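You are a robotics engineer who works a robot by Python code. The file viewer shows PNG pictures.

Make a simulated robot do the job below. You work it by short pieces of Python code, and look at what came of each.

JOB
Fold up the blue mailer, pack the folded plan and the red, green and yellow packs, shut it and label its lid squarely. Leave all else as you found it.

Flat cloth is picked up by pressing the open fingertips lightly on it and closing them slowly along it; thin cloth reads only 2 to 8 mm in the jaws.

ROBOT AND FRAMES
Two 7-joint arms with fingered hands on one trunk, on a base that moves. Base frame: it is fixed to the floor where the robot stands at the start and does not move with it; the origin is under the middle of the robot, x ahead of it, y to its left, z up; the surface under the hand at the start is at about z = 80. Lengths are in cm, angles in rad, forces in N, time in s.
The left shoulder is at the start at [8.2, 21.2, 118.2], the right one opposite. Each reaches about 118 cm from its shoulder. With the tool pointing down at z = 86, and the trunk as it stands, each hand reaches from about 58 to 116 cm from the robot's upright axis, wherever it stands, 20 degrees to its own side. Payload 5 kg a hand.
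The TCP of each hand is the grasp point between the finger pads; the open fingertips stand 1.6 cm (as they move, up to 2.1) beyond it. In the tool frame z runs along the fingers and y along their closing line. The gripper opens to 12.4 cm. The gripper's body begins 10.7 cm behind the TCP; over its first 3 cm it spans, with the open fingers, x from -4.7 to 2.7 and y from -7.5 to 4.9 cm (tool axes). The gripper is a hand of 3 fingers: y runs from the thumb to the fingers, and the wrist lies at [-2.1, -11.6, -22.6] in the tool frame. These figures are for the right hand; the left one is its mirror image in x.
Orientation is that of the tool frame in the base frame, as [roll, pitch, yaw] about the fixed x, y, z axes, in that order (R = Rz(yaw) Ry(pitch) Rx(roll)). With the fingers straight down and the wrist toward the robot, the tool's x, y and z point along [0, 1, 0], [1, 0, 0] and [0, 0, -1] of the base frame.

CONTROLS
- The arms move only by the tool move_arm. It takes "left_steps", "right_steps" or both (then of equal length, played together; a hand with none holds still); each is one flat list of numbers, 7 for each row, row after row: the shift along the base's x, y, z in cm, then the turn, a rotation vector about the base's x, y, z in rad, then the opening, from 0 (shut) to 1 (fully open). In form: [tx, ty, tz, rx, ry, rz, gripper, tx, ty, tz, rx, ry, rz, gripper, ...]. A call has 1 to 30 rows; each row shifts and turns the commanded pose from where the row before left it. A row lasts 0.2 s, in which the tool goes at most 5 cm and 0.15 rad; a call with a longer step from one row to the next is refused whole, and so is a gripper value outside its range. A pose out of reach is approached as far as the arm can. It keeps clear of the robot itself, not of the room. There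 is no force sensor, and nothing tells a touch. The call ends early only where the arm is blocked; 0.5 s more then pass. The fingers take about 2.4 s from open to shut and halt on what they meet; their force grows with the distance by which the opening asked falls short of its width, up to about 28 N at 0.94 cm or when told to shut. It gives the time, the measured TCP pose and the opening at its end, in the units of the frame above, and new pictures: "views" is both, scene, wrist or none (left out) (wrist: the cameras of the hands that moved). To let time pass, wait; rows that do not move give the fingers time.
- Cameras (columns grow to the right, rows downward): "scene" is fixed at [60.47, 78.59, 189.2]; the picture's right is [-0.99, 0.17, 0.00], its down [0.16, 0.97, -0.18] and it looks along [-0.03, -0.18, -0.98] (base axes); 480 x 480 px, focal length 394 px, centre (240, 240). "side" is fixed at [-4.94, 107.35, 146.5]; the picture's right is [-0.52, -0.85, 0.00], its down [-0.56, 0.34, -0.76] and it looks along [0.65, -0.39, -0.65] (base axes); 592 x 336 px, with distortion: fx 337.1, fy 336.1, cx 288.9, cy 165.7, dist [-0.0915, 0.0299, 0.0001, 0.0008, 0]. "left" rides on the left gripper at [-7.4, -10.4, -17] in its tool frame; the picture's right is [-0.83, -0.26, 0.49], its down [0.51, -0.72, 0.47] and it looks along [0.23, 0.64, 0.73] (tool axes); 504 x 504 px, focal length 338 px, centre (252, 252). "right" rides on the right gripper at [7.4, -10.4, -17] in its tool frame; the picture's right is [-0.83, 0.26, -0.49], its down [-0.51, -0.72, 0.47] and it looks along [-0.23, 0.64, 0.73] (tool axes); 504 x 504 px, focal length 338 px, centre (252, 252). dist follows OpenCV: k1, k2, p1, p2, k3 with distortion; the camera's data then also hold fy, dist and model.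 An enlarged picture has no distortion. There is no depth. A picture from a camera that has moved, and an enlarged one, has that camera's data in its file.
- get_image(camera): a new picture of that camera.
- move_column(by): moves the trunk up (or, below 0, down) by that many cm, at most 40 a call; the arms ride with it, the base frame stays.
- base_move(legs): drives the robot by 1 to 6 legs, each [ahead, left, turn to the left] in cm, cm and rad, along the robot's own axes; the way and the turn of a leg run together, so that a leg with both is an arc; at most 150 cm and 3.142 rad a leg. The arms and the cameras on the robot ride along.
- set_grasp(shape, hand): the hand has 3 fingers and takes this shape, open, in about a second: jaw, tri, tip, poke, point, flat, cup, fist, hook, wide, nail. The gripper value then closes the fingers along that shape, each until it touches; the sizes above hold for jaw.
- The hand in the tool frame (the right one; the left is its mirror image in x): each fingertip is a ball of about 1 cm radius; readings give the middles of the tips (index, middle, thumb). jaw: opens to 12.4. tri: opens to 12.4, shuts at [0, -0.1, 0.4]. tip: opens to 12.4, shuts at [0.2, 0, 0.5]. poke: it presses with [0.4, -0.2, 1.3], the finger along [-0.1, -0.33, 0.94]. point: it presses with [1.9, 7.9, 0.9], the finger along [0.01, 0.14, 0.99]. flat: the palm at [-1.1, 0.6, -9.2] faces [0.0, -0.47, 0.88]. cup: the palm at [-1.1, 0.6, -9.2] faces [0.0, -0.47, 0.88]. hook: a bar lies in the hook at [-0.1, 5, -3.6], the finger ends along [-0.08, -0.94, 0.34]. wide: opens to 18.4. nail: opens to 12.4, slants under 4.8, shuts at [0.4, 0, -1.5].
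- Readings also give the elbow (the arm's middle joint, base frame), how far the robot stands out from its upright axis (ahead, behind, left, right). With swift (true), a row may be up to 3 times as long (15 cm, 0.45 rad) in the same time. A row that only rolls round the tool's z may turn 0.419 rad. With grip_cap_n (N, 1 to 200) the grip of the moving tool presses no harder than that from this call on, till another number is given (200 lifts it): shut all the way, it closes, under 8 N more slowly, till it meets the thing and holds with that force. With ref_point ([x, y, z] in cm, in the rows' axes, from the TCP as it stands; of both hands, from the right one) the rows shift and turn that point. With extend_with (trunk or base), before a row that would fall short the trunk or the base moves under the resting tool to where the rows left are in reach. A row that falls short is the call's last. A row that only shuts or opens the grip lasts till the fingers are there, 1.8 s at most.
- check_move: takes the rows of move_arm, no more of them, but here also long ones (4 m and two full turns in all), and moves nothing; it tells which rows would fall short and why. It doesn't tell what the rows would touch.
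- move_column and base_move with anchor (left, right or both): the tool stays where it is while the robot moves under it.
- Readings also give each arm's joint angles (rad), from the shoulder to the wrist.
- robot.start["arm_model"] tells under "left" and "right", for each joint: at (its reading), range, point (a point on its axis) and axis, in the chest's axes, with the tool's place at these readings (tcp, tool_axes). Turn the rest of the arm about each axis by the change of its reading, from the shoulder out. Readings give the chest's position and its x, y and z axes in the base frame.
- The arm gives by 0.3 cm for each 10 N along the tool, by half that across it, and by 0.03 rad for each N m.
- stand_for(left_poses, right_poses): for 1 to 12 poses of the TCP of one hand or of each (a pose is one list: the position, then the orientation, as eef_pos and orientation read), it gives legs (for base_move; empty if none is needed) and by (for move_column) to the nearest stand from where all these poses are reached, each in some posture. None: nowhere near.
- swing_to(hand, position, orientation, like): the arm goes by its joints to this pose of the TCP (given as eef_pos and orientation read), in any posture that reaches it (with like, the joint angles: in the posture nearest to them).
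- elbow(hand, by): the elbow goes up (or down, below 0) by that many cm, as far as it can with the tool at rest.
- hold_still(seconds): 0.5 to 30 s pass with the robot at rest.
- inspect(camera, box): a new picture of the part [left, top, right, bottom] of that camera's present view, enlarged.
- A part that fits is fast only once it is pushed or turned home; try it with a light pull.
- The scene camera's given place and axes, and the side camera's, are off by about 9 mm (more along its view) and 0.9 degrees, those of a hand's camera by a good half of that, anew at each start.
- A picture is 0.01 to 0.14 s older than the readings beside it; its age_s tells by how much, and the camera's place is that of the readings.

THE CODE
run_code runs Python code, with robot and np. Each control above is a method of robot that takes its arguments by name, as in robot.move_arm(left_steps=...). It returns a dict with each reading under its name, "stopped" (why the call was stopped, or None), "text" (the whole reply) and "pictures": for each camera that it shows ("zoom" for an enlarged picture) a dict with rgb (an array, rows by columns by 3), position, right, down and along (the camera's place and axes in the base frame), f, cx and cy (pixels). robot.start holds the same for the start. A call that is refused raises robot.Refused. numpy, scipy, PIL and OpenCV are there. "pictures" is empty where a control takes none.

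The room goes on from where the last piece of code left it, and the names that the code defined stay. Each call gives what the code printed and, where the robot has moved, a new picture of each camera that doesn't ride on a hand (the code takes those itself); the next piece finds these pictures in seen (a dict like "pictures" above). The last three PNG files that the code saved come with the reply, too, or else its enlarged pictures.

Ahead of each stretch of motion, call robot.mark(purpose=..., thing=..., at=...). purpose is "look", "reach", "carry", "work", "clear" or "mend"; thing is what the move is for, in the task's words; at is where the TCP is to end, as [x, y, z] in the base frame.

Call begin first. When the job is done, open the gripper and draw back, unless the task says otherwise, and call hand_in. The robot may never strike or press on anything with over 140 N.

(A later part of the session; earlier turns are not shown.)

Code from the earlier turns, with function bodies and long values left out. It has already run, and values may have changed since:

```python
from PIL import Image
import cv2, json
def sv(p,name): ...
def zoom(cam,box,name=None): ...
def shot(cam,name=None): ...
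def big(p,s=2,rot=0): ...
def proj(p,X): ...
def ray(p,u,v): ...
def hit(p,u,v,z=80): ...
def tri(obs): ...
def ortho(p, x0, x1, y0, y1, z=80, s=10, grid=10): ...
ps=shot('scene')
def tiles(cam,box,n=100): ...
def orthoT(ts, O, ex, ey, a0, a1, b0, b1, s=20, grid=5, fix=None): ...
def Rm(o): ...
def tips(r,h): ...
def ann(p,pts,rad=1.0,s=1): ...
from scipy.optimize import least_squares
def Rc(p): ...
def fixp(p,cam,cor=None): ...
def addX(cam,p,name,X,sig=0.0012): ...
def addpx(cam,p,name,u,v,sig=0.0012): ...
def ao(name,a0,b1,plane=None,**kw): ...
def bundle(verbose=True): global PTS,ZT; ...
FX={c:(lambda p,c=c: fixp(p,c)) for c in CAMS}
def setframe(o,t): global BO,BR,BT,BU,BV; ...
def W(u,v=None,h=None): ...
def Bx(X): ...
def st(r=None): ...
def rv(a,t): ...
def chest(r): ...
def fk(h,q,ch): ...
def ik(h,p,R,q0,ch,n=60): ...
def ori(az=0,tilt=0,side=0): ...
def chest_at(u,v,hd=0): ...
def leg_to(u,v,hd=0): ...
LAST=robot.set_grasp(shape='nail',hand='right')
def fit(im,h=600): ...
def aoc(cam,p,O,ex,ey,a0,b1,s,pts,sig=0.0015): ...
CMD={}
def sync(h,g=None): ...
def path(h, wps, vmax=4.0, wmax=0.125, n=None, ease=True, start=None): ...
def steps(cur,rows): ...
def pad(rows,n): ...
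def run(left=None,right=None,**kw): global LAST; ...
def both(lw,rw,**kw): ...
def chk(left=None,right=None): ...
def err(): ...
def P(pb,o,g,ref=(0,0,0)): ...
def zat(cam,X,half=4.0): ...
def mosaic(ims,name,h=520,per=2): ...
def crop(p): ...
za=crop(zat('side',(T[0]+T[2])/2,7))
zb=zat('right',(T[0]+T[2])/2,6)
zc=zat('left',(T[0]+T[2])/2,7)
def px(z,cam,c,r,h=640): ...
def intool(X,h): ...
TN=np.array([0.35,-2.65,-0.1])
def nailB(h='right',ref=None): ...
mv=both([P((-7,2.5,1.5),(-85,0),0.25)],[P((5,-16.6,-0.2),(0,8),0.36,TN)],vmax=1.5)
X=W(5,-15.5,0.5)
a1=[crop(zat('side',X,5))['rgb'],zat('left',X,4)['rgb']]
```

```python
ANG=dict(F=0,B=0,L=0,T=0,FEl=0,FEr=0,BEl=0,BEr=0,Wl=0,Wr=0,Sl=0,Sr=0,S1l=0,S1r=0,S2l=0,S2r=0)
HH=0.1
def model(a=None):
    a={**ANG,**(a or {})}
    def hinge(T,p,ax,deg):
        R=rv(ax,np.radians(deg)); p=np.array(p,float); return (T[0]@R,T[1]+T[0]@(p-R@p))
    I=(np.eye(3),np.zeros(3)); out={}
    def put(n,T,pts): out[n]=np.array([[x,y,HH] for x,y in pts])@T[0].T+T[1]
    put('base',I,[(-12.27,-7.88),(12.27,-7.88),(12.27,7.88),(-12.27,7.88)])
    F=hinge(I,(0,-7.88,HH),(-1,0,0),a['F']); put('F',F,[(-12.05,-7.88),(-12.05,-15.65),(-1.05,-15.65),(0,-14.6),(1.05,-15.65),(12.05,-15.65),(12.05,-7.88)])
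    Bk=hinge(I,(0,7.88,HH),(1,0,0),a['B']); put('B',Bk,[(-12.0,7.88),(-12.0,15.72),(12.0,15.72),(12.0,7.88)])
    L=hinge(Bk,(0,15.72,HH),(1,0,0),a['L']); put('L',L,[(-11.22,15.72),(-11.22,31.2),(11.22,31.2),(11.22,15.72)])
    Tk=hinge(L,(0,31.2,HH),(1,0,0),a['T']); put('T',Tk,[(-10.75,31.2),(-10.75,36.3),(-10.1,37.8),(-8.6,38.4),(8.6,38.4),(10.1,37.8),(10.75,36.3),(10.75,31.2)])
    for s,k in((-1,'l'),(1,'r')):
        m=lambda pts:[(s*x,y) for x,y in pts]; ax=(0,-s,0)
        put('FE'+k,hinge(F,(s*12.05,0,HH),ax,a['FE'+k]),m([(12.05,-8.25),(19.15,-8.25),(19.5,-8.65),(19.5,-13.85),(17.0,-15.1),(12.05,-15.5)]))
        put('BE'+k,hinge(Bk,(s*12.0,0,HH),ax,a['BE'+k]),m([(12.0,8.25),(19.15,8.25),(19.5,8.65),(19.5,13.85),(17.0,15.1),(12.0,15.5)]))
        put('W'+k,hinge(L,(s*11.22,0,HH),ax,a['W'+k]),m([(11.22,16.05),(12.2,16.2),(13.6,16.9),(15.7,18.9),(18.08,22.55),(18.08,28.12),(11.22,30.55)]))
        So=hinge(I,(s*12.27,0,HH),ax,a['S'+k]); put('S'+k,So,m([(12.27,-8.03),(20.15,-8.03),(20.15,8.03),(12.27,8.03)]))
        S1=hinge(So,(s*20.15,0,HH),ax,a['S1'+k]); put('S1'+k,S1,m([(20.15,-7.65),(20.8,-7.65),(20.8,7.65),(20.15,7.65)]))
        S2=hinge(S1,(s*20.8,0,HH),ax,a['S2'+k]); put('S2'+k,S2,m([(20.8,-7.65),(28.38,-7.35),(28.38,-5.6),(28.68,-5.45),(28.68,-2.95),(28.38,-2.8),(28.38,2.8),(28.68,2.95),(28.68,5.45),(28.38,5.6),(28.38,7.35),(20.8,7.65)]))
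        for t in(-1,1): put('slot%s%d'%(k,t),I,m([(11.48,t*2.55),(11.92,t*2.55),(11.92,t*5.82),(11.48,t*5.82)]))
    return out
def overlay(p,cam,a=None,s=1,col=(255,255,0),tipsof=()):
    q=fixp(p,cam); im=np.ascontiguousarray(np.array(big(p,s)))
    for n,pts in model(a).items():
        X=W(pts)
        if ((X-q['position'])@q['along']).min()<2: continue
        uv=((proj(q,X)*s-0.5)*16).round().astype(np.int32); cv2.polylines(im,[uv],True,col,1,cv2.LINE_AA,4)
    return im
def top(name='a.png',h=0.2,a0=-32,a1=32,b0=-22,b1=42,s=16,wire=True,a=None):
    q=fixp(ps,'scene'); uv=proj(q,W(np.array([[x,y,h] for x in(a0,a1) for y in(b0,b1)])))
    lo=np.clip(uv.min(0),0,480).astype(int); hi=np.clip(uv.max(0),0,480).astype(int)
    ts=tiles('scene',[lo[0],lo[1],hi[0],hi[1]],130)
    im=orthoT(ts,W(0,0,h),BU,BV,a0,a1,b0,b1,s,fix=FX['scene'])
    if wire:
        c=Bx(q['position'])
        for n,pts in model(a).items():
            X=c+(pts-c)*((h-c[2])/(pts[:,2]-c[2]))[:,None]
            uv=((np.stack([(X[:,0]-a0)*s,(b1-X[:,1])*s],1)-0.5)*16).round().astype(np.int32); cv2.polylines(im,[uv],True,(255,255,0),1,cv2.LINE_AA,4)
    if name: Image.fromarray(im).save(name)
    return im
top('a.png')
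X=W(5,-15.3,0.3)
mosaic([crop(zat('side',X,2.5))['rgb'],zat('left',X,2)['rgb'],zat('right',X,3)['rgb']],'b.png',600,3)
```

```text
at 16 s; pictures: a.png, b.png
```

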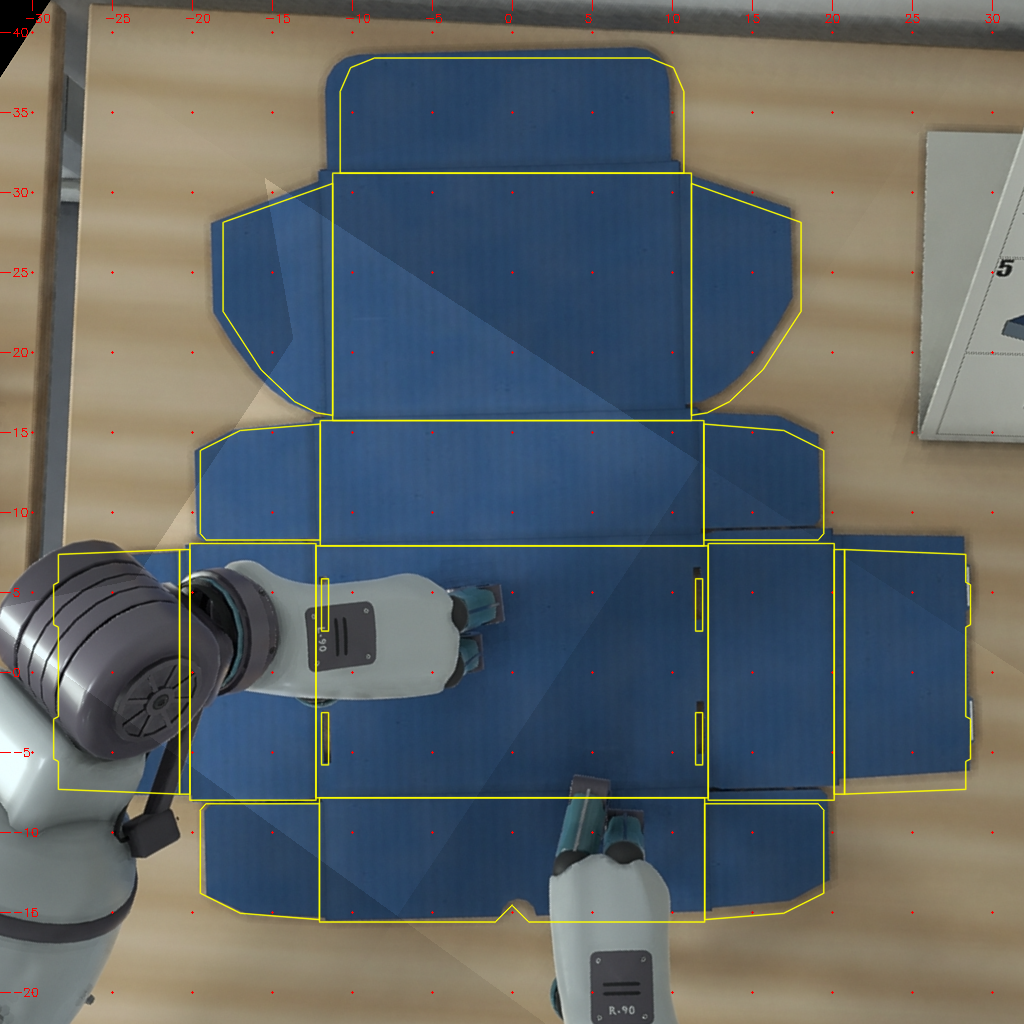

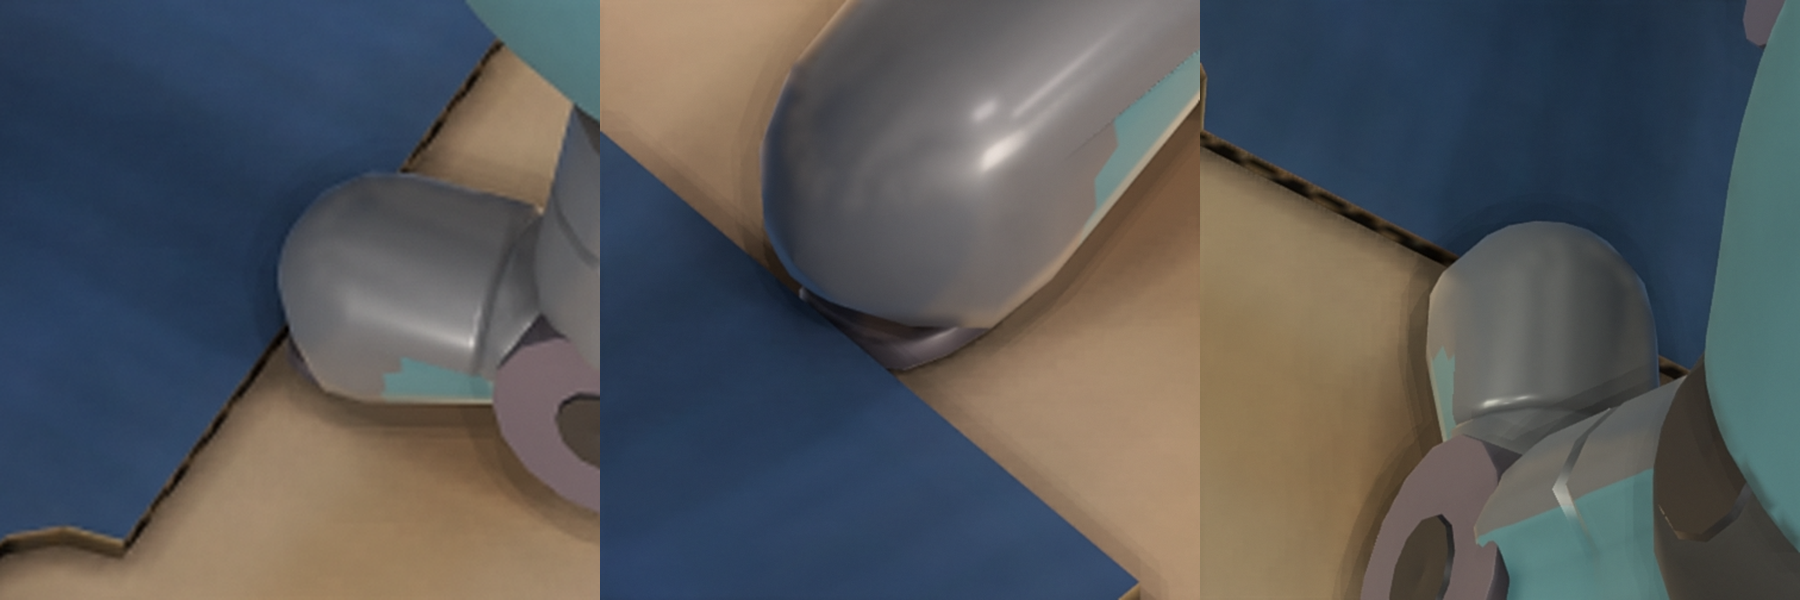

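```python
from scipy.ndimage import map_coordinates
def sceneT(h=5,a0=-30,a1=30,b0=-18,b1=40,n=130):
    q=fixp(ps,'scene'); uv=proj(q,W(np.array([[x,y,hh] for x in(a0,a1) for y in(b0,b1) for hh in(0,h)])))
    lo=np.clip(uv.min(0),0,480).astype(int); hi=np.clip(uv.max(0),0,480).astype(int)
    return [fixp(t,'scene') for t in tiles('scene',[lo[0],lo[1],hi[0],hi[1]],n)]
def fitbox(views,keys=(),pose=True,searches=(1.2,0.6,0.3),only=None,apply=True,skip=()):
    x=np.array([0,0,0]+[ANG[k] for k in keys],float)
    maps=[]
    for q in views:
        f=cv2.GaussianBlur(q['rgb'].astype(np.float32),(0,0),0.8); ssum=f.sum(2)+20
        maps.append(((f[...,2]-f[...,0])/ssum,(f[...,2]-f[...,1])/ssum))
    def pts(x):
        M=model(dict(zip(keys,x[3:]))); Rz=rv([0,0,1],np.radians(x[2])); A=[];Bb=[]
        for n,p in M.items():
            if n.startswith('slot') or n in skip or (only and n not in only): continue
            A.append(p); Bb.append(np.roll(p,-1,0))
        return W(np.vstack(A)@Rz.T+[x[0],x[1],0]),W(np.vstack(Bb)@Rz.T+[x[0],x[1],0])
    A,Bb=pts(x); idx=[];tt=[]
    for i,l in enumerate(np.linalg.norm(A-Bb,axis=1)):
        n=int(l/0.7)
        if n>=2: idx+=[i]*(n-1); tt+=list(np.arange(1,n)/n)
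    idx=np.array(idx); tt=np.array(tt)[:,None]
    for sr in searches:
        A,Bb=pts(x); X=A[idx]*(1-tt)+Bb[idx]*tt; D=(Bb-A)[idx]; D/=np.linalg.norm(D,axis=1)[:,None]; M=[]
        for q,(b,g) in zip(views,maps):
            dep=(X-q['position'])@q['along']; uv=proj(q,X); d=proj(q,X+0.05*D)-uv; nn=np.stack([-d[:,1],d[:,0]],1)/np.linalg.norm(d,axis=1)[:,None]
            k=q['f']/np.maximum(dep,3); s=np.linspace(-1,1,41)*(sr+0.2); H,Wd=b.shape
            S_=uv[:,None]+nn[:,None]*(s[None,:,None]*k[:,None,None])
            ok=(dep>3)&(S_[...,0].min(1)>1)&(S_[...,0].max(1)<Wd-1)&(S_[...,1].min(1)>1)&(S_[...,1].max(1)<H-1)
            v=map_coordinates(b,[S_[...,1]-.5,S_[...,0]-.5],order=1); vg=map_coordinates(g,[S_[...,1]-.5,S_[...,0]-.5],order=1)
            for j in np.where(ok)[0]:
                w=v[j]; e0,e1=w[:3].mean(),w[-3:].mean(); gb=vg[j,:3].mean() if e0>e1 else vg[j,-3:].mean()
                if max(e0,e1)<0.1 or min(e0,e1)>-0.06 or gb<0.06: continue
                mid=(e0+e1)/2; c=np.where((w[:-1]-mid)*(w[1:]-mid)<0)[0]
                if len(c)!=1: continue
                c=c[0]; so=s[c]+(s[1]-s[0])*(mid-w[c])/(w[c+1]-w[c])
                M.append((q,j,uv[j]+nn[j]*so*k[j],nn[j]/k[j]))
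        G={}
        for q,j,t,n in M: G.setdefault(id(q),(q,[],[],[])); G[id(q)][1].append(j); G[id(q)][2].append(t); G[id(q)][3].append(n)
        x0=x.copy()
        def f(y):
            A,Bb=pts(y); X=A[idx]*(1-tt)+Bb[idx]*tt
            r=[((proj(q,X[j])-np.array(t))*np.array(n)).sum(1) for q,j,t,n in G.values()]
            return np.concatenate(r+[(y-x0)*np.array(([.03,.03,.01] if pose else [100,100,100])+[0.003]*len(keys))])
        r=least_squares(f,x,loss='soft_l1',f_scale=0.08); x=r.x
    sd=np.sqrt(np.diag(np.linalg.inv(r.jac.T@r.jac)))*0.1
    print('fit n',len(M),'med',np.median(np.abs(r.fun)).round(3),'d',x[:3],{k:(round(v,1),round(s,1)) for k,v,s in zip(keys,x[3:],sd[3:])},'sd',sd[:3])
    if apply:
        o=W(x[0],x[1],0); z=BO[2]; setframe(o,BT+np.radians(x[2])); BO[2]=z; ANG.update(zip(keys,x[3:]))
    return x
fitbox(sceneT())
n0=nailB(); c0=Bx(CMD['right'][0]+CMD['right'][1]@TN); print(n0,c0)
r0=-7.88-c0[1]
rows=[P((c0[0],-7.88-(r0-dr)*np.cos(np.radians(a)),-0.25+(r0-dr)*np.sin(np.radians(a))),(0,8),0.36,TN) for a,dr in((2,.15),(5,.25),(9,.3),(14,.35),(20,.35),(24,.35))]
run(right=rows); print(nailB(),LAST['right_fingertips']); err()
X=W(5,-14.5,3)
mosaic([crop(zat('side',X,6))['rgb'],zat('left',X,5)['rgb']],'b.png',600,3)
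```

```text
fit n 284 med 0.024 d [0.003 0.428 1.493] {} sd [0.014 0.009 0.029]
[  4.616 -15.565  -0.208] [  4.596 -15.453  -0.25 ]
[  4.412 -14.338   2.709] [[0.28, 3.21, -1.42], [-1.26, -0.41, -5.73], [0.32, -3.3, -1.66]]
l meas-cmd B [-0.093  0.098  0.48 ] rot [0.155 0.274 0.292]
r meas-cmd B [-0.175  0.138  0.032] rot [ 0.227 -0.115 -0.2  ]
at 18 s; pictures: scene, side, b.png
```

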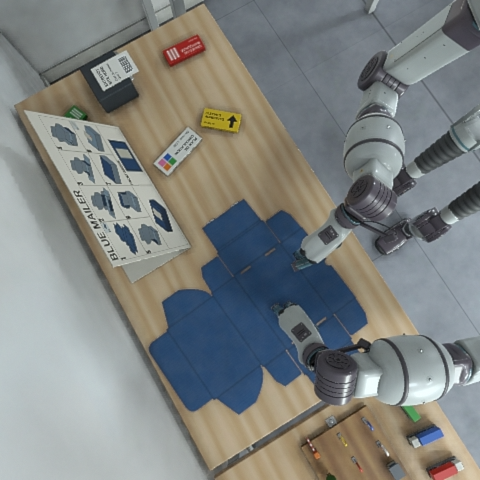

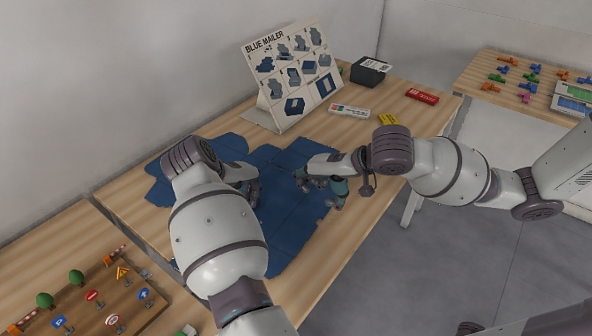

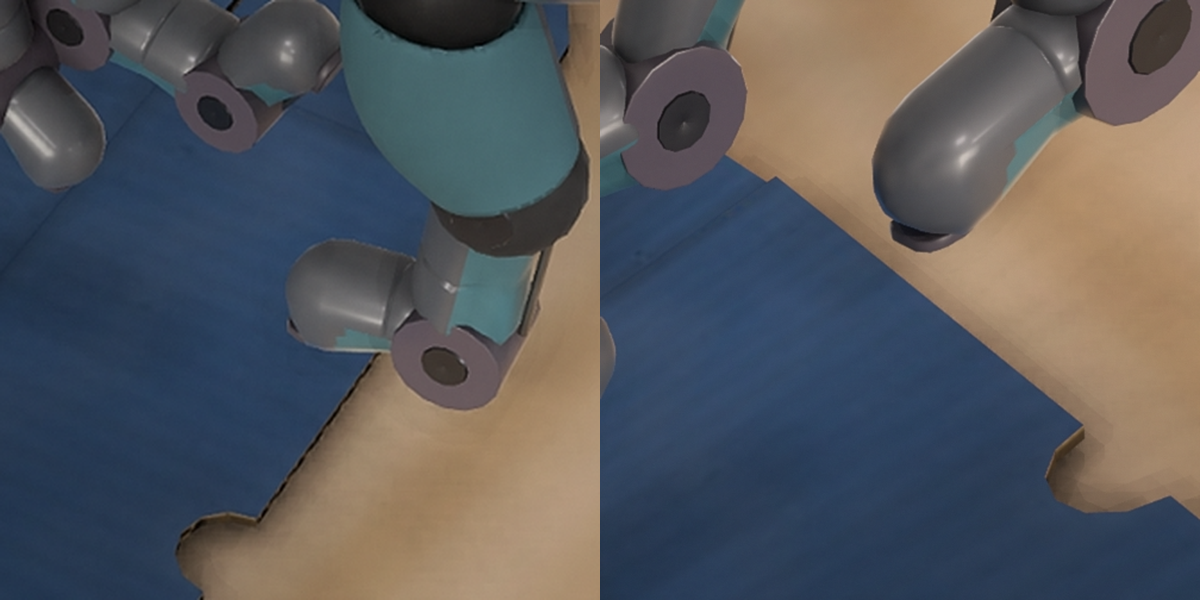

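```python
def camT(cam,box=None,n=None):
    if cam=='side': return [fixp(t,cam) for t in tiles('side',box or [140,110,370,310],n or 110)]
    return [fixp(t,cam) for t in tiles(cam,box or [0,0,504,504],n or 260)]
Vs=sceneT(); Vd=camT('side')
fitbox(Vs,skip=('F','FEl','FEr'))
fitbox(Vs+Vd,keys=('F',),pose=False,only=('F','FEl','FEr'),searches=(0.6,0.4,0.3))
z=zoom('side',[240,170,370,290]); pl=shot('left'); pr=shot('right')
mosaic([overlay(crop(z),'side',s=2),overlay(pl,'left',s=2),overlay(pr,'right',s=2),crop(z)['rgb']],'a.png',700)
```

```text
fit n 230 med 0.018 d [0.071 0.237 0.892] {} sd [0.017 0.009 0.034]
fit n 86 med 0.021 d [ 0. -0. -0.] {'F': (np.float64(2.1), np.float64(0.3))} sd [0.001 0.001 0.001]
at 18 s; pictures: a.png
```

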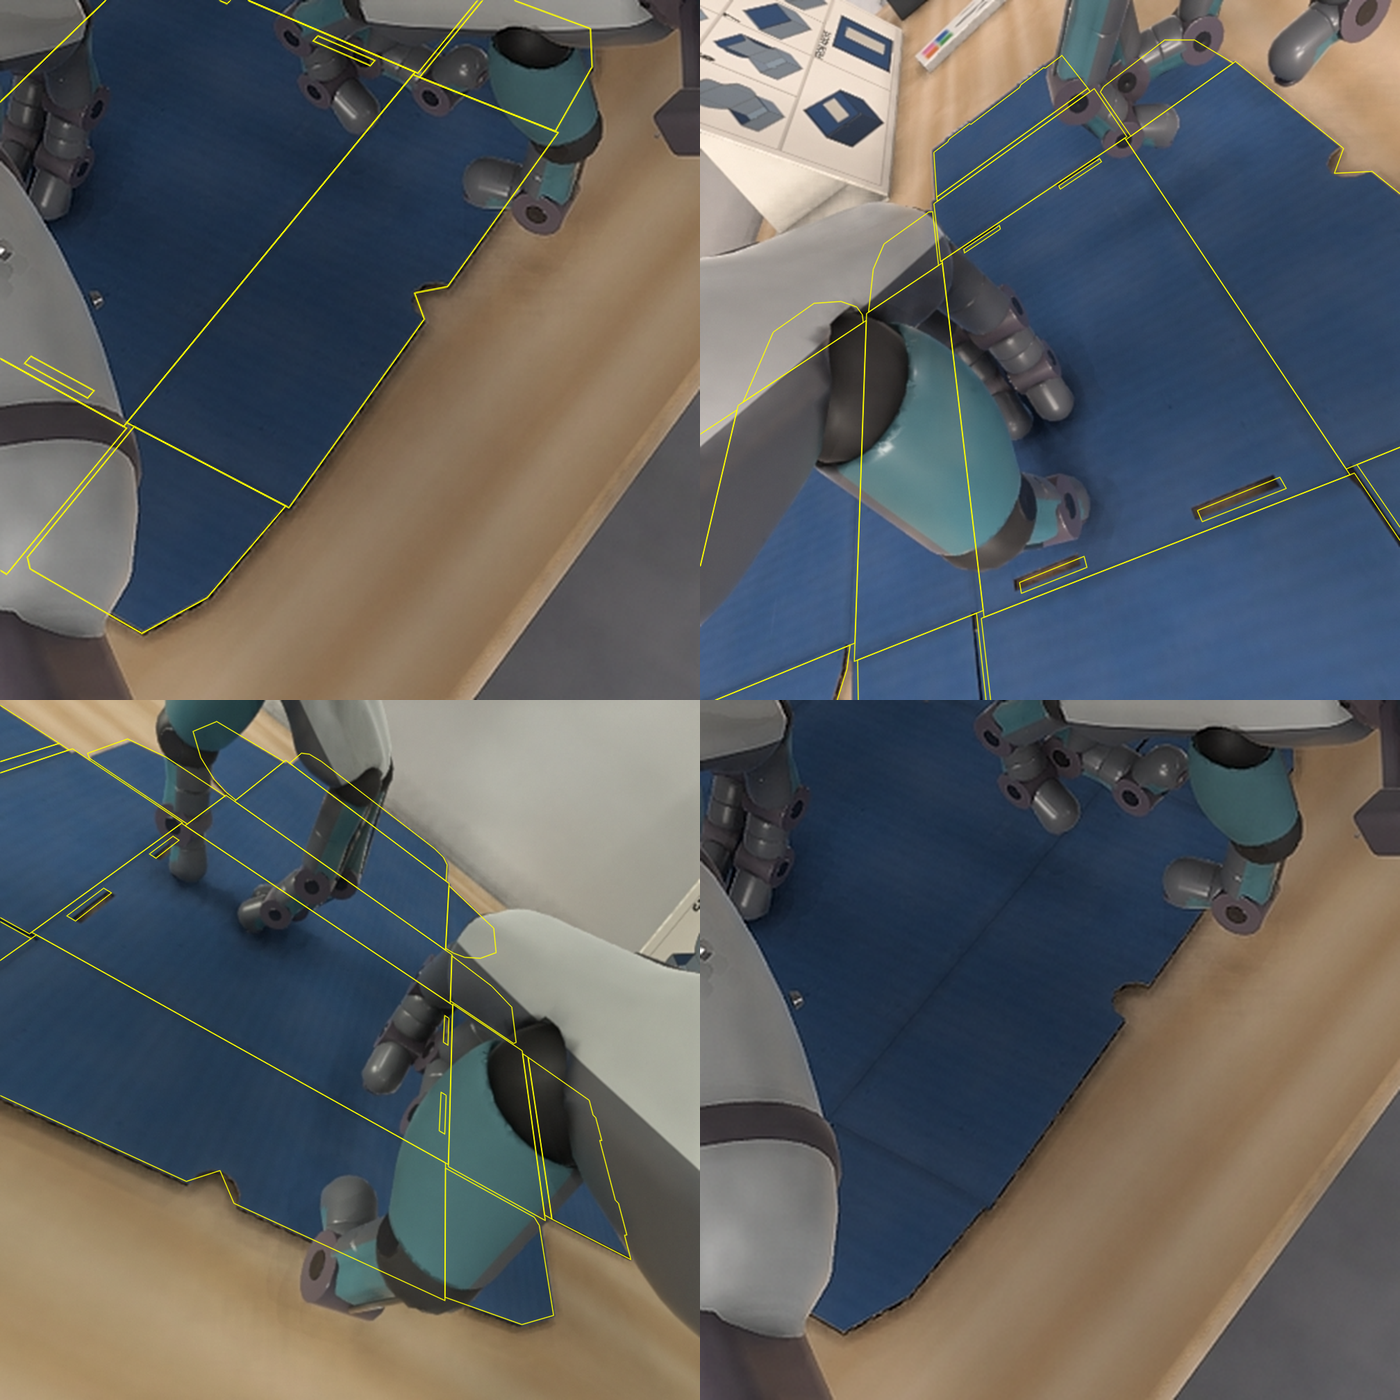

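```python
robot.mark(purpose='mend',thing='front wall of the mailer',at=W(4,-13.8,0).tolist())
run(right=path('right',[P((4,-16.2,1.4),(0,8),0.36,TN),P((4,-16.4,-0.65),(0,8),0.36,TN)],vmax=1.3))
print(nailB(),LAST['right_fingertips']); err(); st()
X=W(4,-16,0.3)
mosaic([crop(zat('side',X,2.5))['rgb'],zat('left',X,2)['rgb']],'b.png',600,3)
```

```text
[  3.881 -16.3    -0.363] [[0.28, 3.21, -1.42], [-1.26, -0.41, -5.73], [0.32, -3.3, -1.66]]
l meas-cmd B [-0.087  0.086  0.48 ] rot [0.165 0.157 0.292]
r meas-cmd B [-0.131  0.102  0.28 ] rot [-0.117  0.229  0.283]
l tcpB [-7.072  2.212  1.98 ] gap 2.92 jaw q [ 0.925  0.415 -0.586  1.501  1.168 -1.421 -0.935] elbB [-40.215 -34.238  16.82 ]
   tipsB [[-4.75, 1.44, 1.45], [-4.67, 3.87, 1.48], [-9.6, 2.23, 1.66]]
r tcpB [  4.219 -13.66   -0.1  ] gap 4.52 nail q [ 0.363  0.344 -0.599  2.159 -0.147 -1.344  0.651] elbB [ 32.398 -61.058   6.4  ]
   tipsB [[3.93, -10.68, 1.75], [5.51, -14.85, 5.51], [3.92, -17.16, 1.09]]
t 19.7 stopped None trunk [-50.6, 5.7] base [-11.93, 52.01, 0.399]
at 20 s; pictures: scene, side, b.png
```

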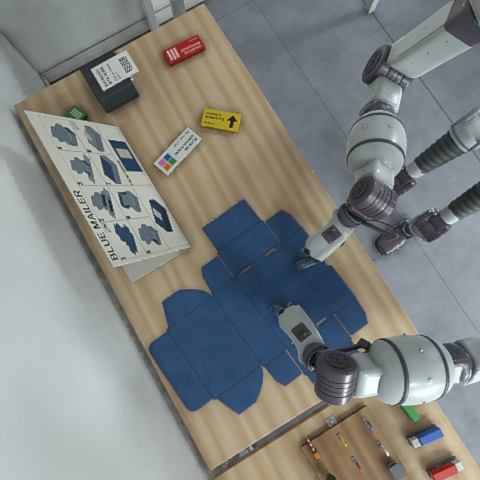

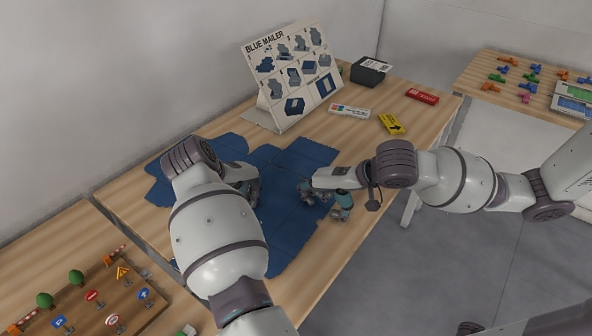

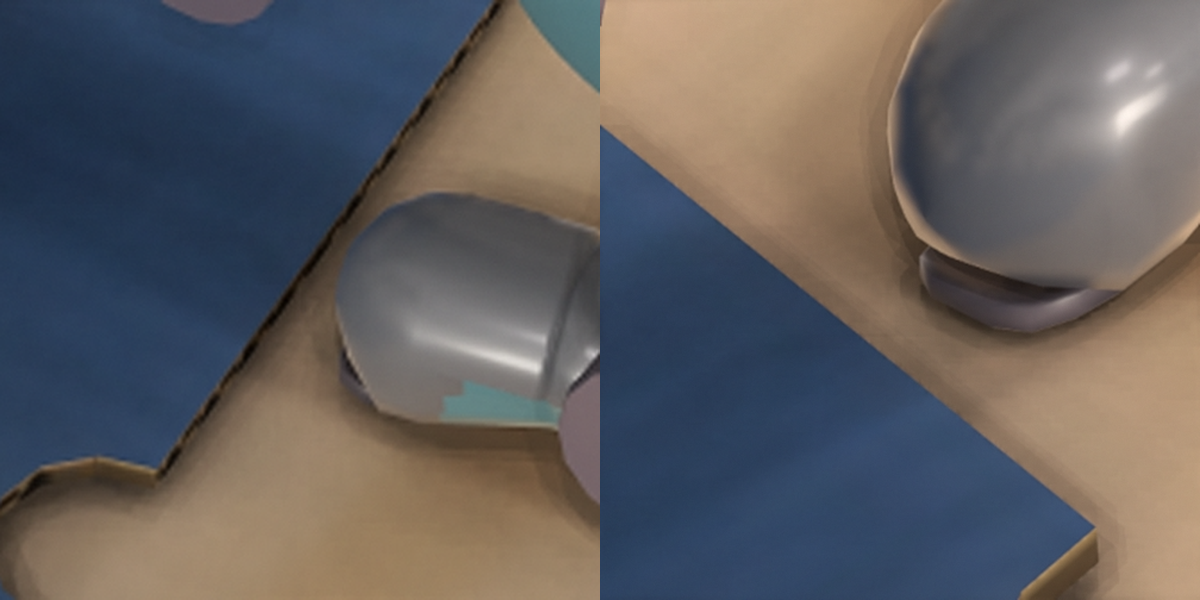

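```python
HT=-0.33  # height of the right nail point when it stands on the table
robot.mark(purpose='work',thing='front wall of the mailer',at=W(4,-10,5).tolist())
rows=path('right',[P((4,-15.2,-0.5),(0,8),0.36,TN)],vmax=0.6)
r0=15.2-7.88
for a in (3,7,12,18,24,30,36,42,48,53):
    r=r0-0.008*a; t=8-max(0,a-18)*0.8
    rows.append(P((4,-7.88-r*np.cos(np.radians(a)),HT+r*np.sin(np.radians(a))),(0,t),0.36,TN))
run(right=rows); print(nailB(),LAST['right_fingertips']); err()
X=W(4,-12.5,5.5)
mosaic([crop(zat('side',X,8))['rgb'],shot('left')['rgb'],zat('right',X,5)['rgb']],'b.png',600,3)
```

```text
[  4.188 -12.061   5.165] [[0.28, 3.21, -1.42], [-1.26, -0.41, -5.73], [0.38, -3.28, -1.68]]
l meas-cmd B [-0.06   0.029  0.53 ] rot [0.334 0.222 0.12 ]
r meas-cmd B [ 0.175 -0.026 -0.007] rot [0.142 0.058 0.283]
at 23 s; pictures: scene, side, b.png
```

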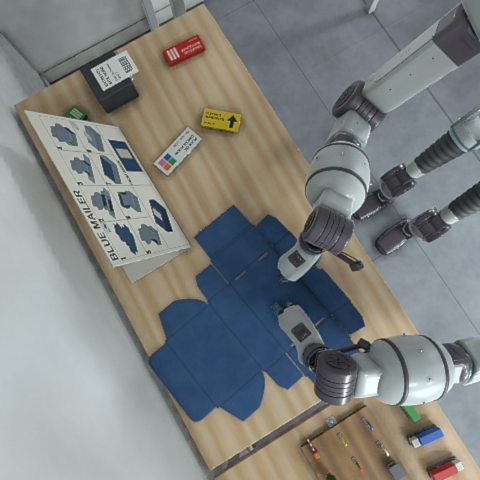

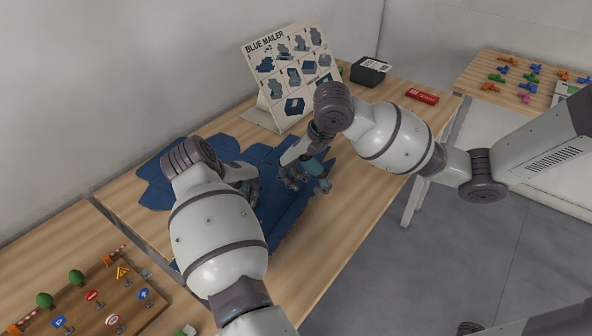

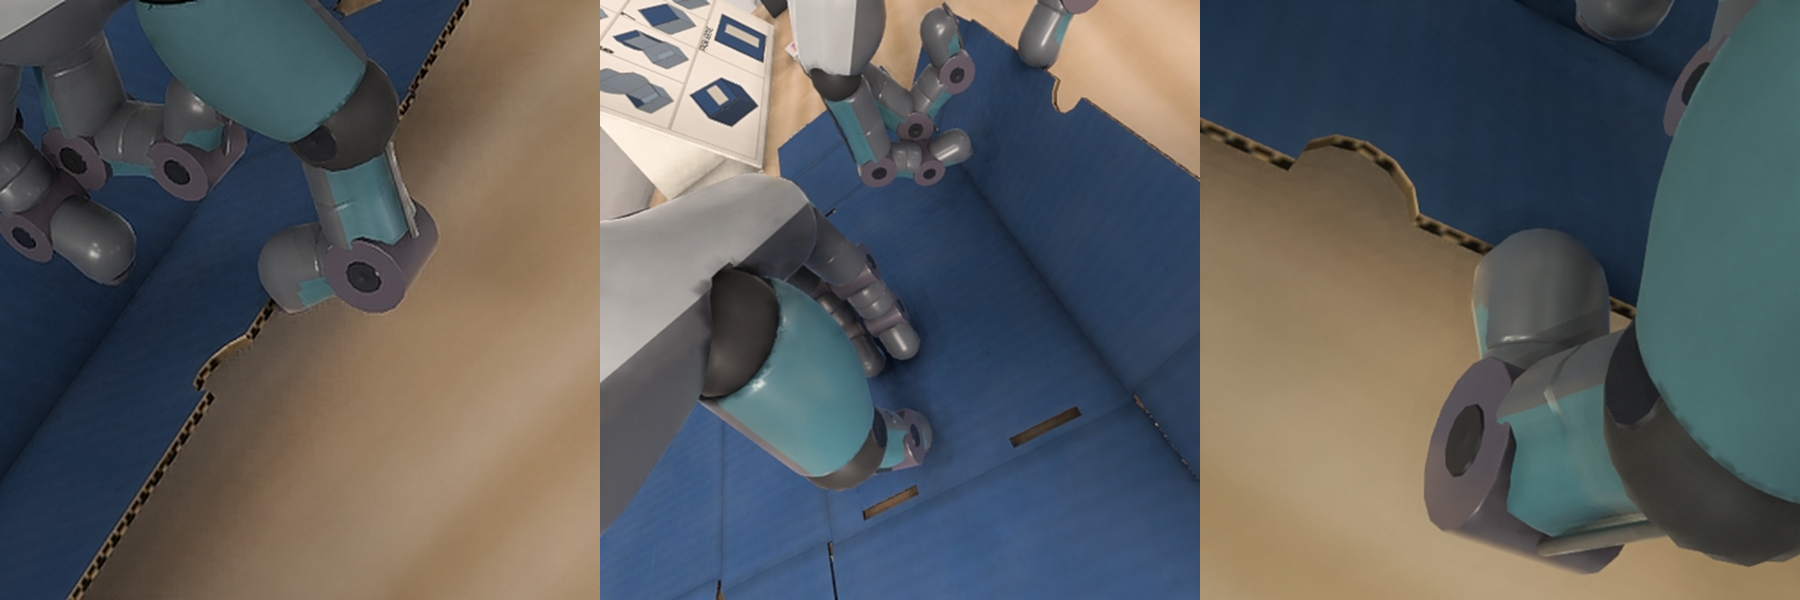

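```python
ANG['F']=46
Vs=sceneT(a0=-32,a1=32,b1=43); Vd=camT('side')
fitbox(Vs,skip=('F','FEl','FEr'),searches=(3,2,1.2,0.6,0.3))
fitbox(Vs+Vd,keys=('F','FEl','FEr'),pose=False,only=('F','FEl','FEr'),searches=(1.2,0.6,0.3))
print(np.degrees(BT),BO,nailB()); st()
top('a.png',b1=46)
```

```text
fit n 188 med 0.023 d [-0.116  1.388  3.949] {} sd [0.018 0.011 0.036]
fit n 98 med 0.023 d [-0. -0. -0.] {'F': (np.float64(45.8), np.float64(0.1)), 'FEl': (np.float64(-0.0), np.float64(0.7)), 'FEr': (np.float64(0.0), np.float64(0.3))} sd [0.001 0.001 0.001]
30.03346800300735 [52.049 80.229 79.9  ] [  3.367 -13.713   5.165]
l tcpB [-6.86   1.241  2.03 ] gap 2.95 jaw q [ 0.925  0.415 -0.585  1.499  1.168 -1.419 -0.937] elbB [-42.458 -32.78   16.82 ]
   tipsB [[-4.55, 0.43, 1.54], [-4.35, 2.72, 1.53], [-9.5, 1.55, 1.75]]
r tcpB [  3.873 -11.282   4.17 ] gap 4.4 nail q [ 0.686  0.223 -0.515  1.934  0.251 -1.859  0.532] elbB [ 24.816 -48.941   9.02 ]
   tipsB [[3.82, -7.77, 4.42], [5.24, -9.81, 9.7], [3.34, -13.77, 6.86]]
t 23.1 stopped None trunk [-50.6, 5.7] base [-11.93, 52.01, 0.401]
at 23 s; pictures: a.png
```

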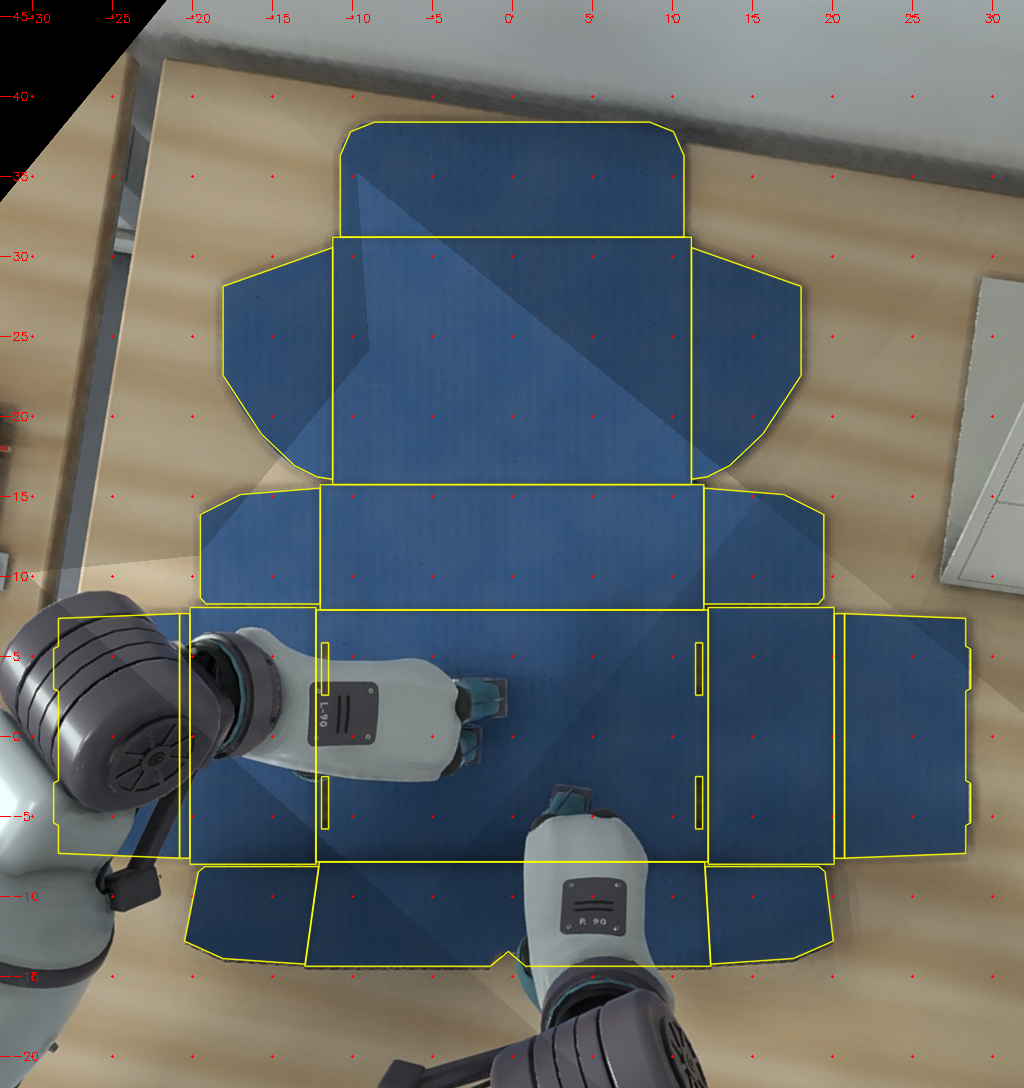

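```python
X=W(3.3,-13.5,5.9)
mosaic([crop(zat('side',X,3))['rgb'],zat('left',X,2.2)['rgb'],shot('right')['rgb']],'b.png',600,3)
```

```text
at 23 s; pictures: b.png
```

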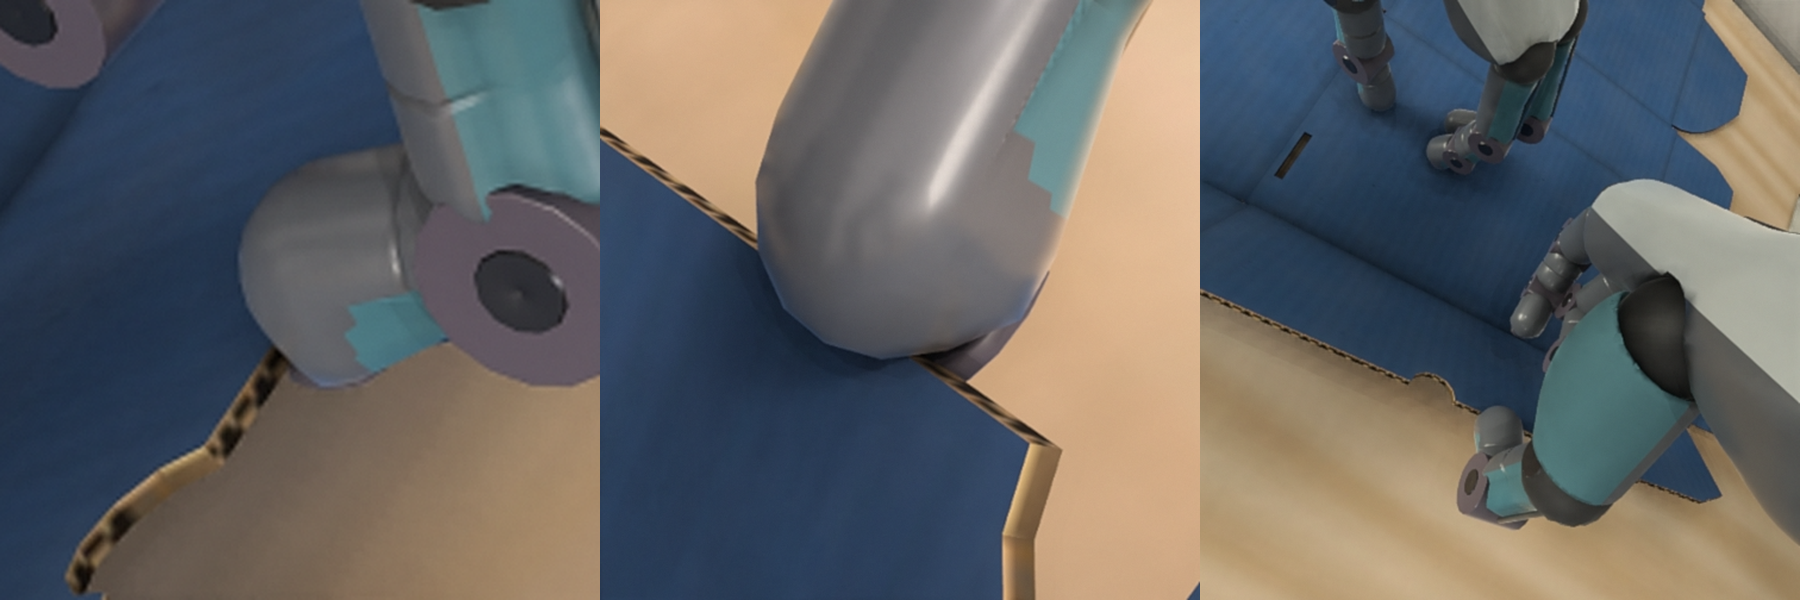

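```python
TB=np.array([0.33,-3.25,-1.6])
c0=Bx(CMD['right'][0]+CMD['right'][1]@TN); print(c0)
robot.mark(purpose='work',thing='front wall of the mailer',at=W(3,-13,5).tolist())
run(right=path('right',[P((3.2,-14.8,5.7),(-4,-14),0.36,TN),P((2.8,-16.2,4.4),(0,12),0.36,TN)],vmax=1.5))
ANG['F']=30
Vs=sceneT(a0=-32,a1=32,b1=43); Vd=camT('side')
fitbox(Vs,skip=('F','FEl','FEr'))
fitbox(Vs+Vd,keys=('F',),pose=False,only=('F','FEl','FEr'),searches=(2,1.2,0.6,0.3))
z=zoom('side',[240,170,370,290]); pl=shot('left')
mosaic([overlay(crop(z),'side',s=2),overlay(pl,'left',s=2)],'a.png',600)
```

```text
[  3.182 -13.67    5.177]
fit n 203 med 0.023 d [0.013 0.022 0.117] {} sd [0.017 0.011 0.034]
fit n 90 med 0.025 d [ 0. -0. -0.] {'F': (np.float64(18.3), np.float64(0.2))} sd [0.001 0.001 0.001]
at 25 s; pictures: scene, side, a.png
```

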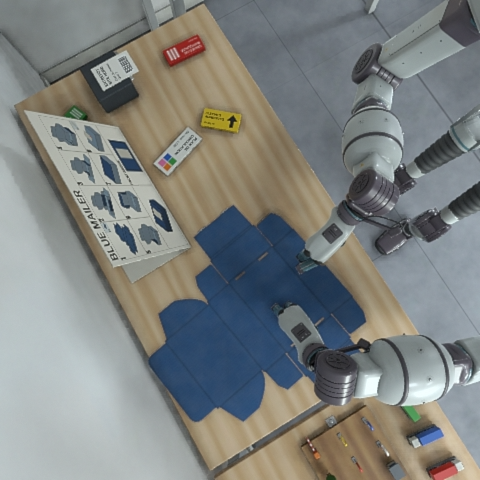

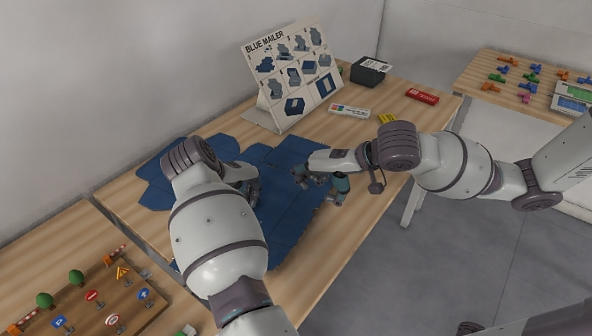

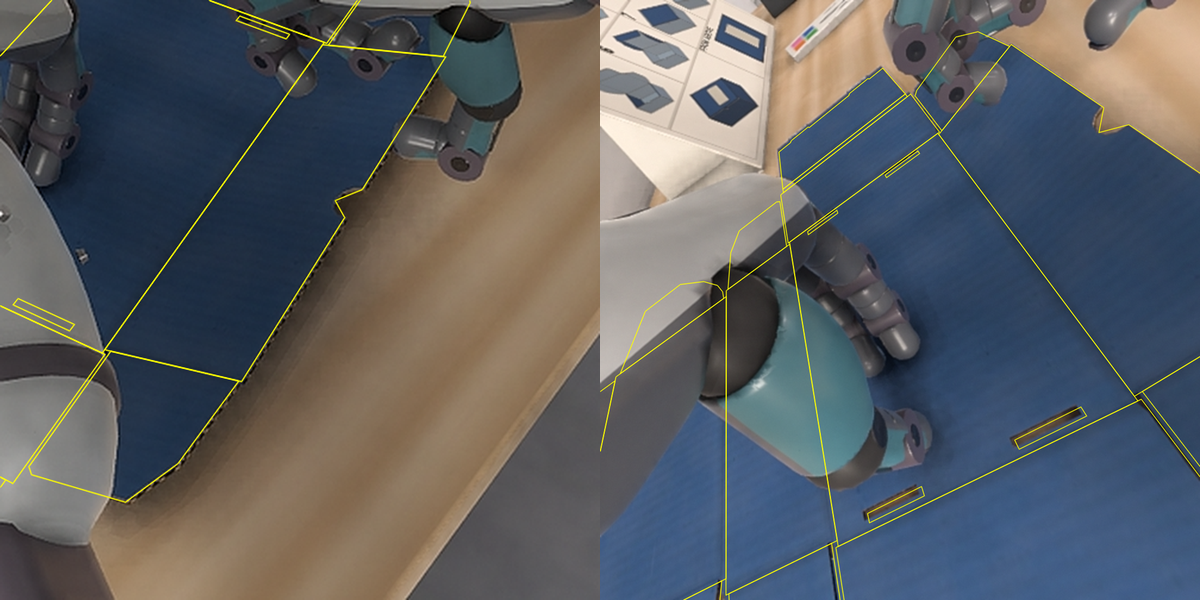

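```python
def arcF(a,r=6.5,u=4.5,off=1.25):
    a=np.radians(a); return (u,-7.88-r*np.cos(a)-off*np.sin(a),0.1+r*np.sin(a)-off*np.cos(a))
robot.mark(purpose='work',thing='front wall of the mailer',at=W(4.5,-2,7).tolist())
w=[P((3.5,-17.1,3.0),(0,18),0.36,TB),P((4.2,-16.7,1.3),(0,20),0.36,TB),P((4.5,-14.8,1.3),(0,20),0.36,TB)]
w+=[P(arcF(a),(0,20-max(0,a-40)*0.2),0.36,TB) for a in range(32,123,10)]
run(right=path('right',w,vmax=1.5))
ANG['F']=120
Vs=sceneT(a0=-32,a1=32,b1=43); Vd=camT('side')
fitbox(Vs,skip=('F','FEl','FEr'))
z=zoom('side',[240,170,370,290]); pl=shot('left'); pr=shot('right')
mosaic([overlay(crop(z),'side',s=2),overlay(pl,'left',s=2),overlay(pr,'right',s=2),top(None,a0=-24,a1=24,b0=-20,b1=14)],'a.png',600); st()
```

```text
fit n 235 med 0.035 d [0.204 0.57  2.617] {} sd [0.017 0.01  0.033]
l tcpB [-6.982  0.997  2.03 ] gap 2.93 jaw q [ 0.925  0.415 -0.585  1.499  1.169 -1.417 -0.939] elbB [-44.217 -31.299  16.82 ]
   tipsB [[-4.66, 0.12, 1.53], [-4.4, 2.36, 1.54], [-9.45, 1.5, 1.68]]
r tcpB [ 4.542 -2.864  4.93 ] gap 4.4 nail q [ 0.691  0.307 -0.574  1.916  0.124 -1.422  0.534] elbB [ 25.881 -51.598  10.38 ]
   tipsB [[4.41, 0.26, 6.54], [5.77, -3.68, 10.62], [3.99, -6.32, 6.45]]
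t 27.9 stopped None trunk [-50.6, 5.7] base [-11.93, 52.01, 0.401]
at 28 s; pictures: scene, side, a.png
```

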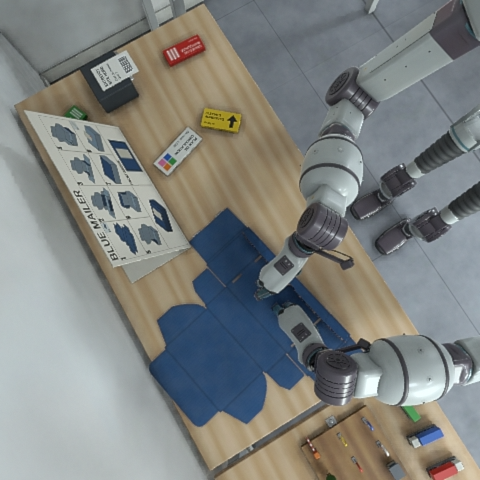

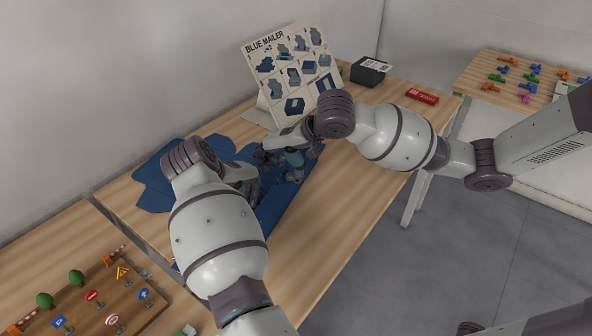

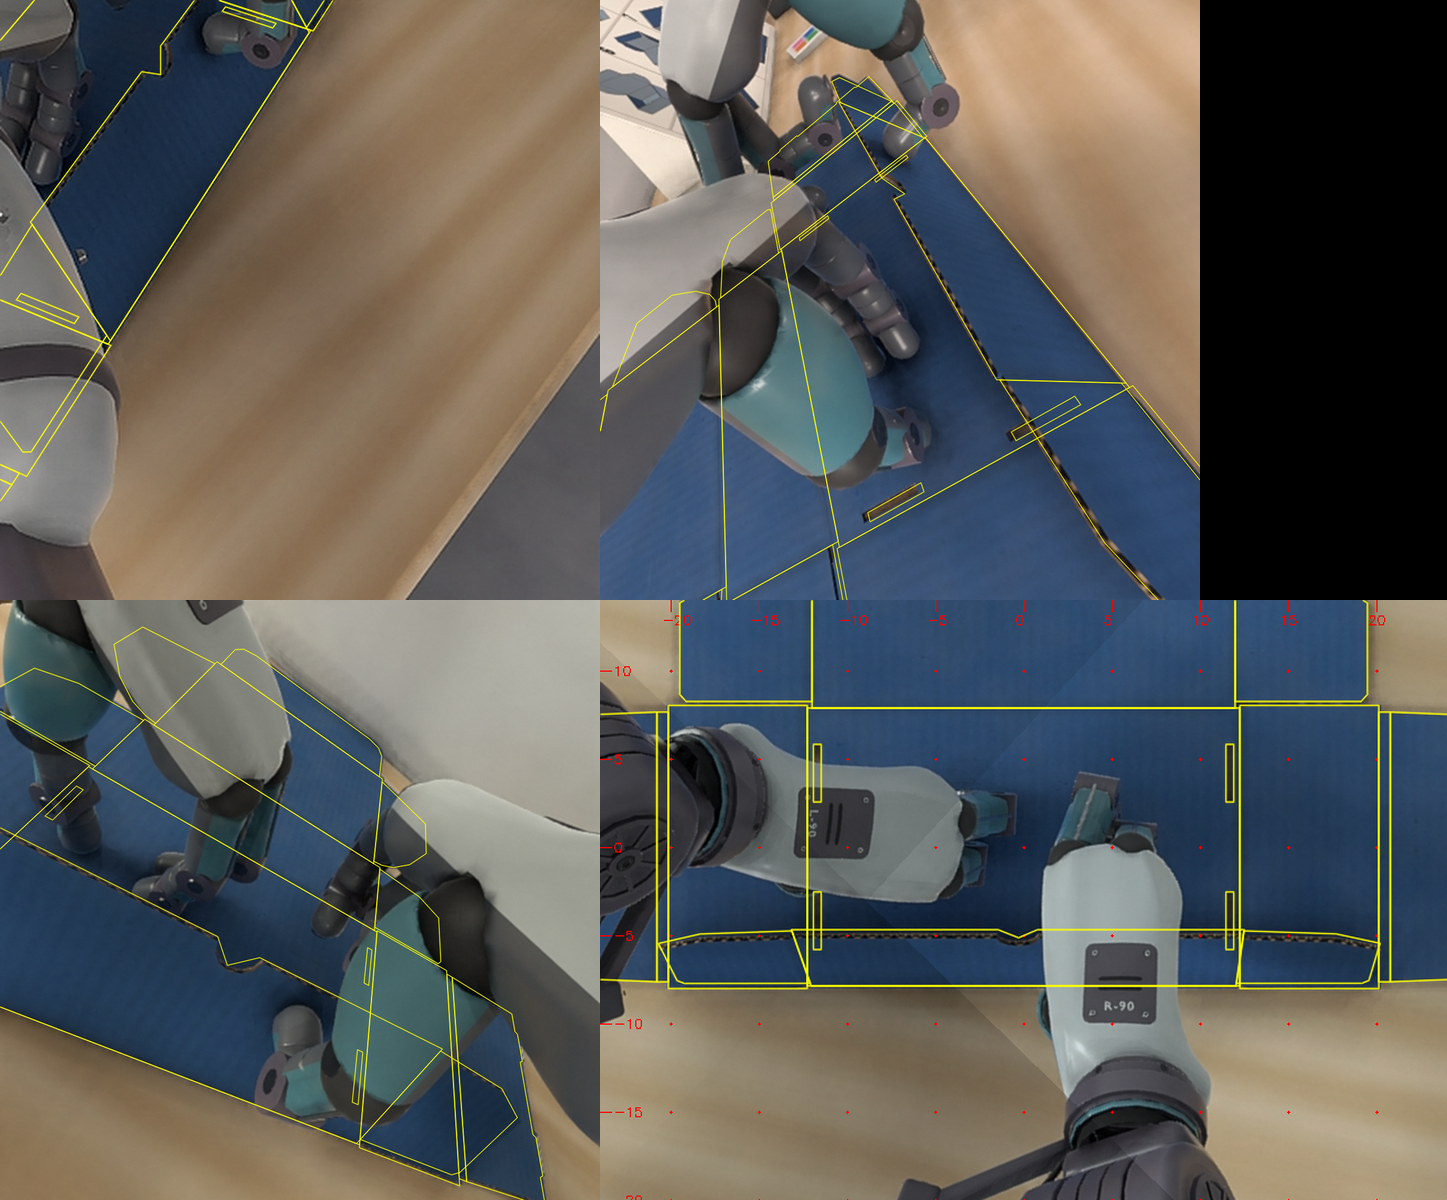

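```python
run(right=path('right',[P(arcF(100,u=4),(-2,8),0.36,TB),P(arcF(72,u=4,r=6.8),(0,10),0.36,TB)],vmax=2))
ANG['F']=85
Vs=sceneT(a0=-32,a1=32,b1=43); Vd=camT('side')
fitbox(Vs,skip=('F','FEl','FEr'))
fitbox(Vs+Vd+camT('left'),keys=('F',),pose=False,only=('F','FEl','FEr'),searches=(1.2,0.6,0.3))
z=zoom('side',[240,170,370,290]); pl=shot('left'); pr=shot('right')
mosaic([overlay(crop(z),'side',s=2),overlay(pl,'left',s=2)],'a.png',600); top('b.png',a0=-34,a1=36,b1=46); print(np.degrees(BT),BO)
```

```text
fit n 194 med 0.024 d [-0.006  0.011 -0.009] {} sd [0.018 0.011 0.036]
fit n 76 med 0.062 d [0. 0. 0.] {'F': (np.float64(73.4), np.float64(0.2))} sd [0.001 0.001 0.001]
32.757526073198775 [52.676 80.35  79.9  ]
at 29 s; pictures: scene, side, a.png, b.png
```

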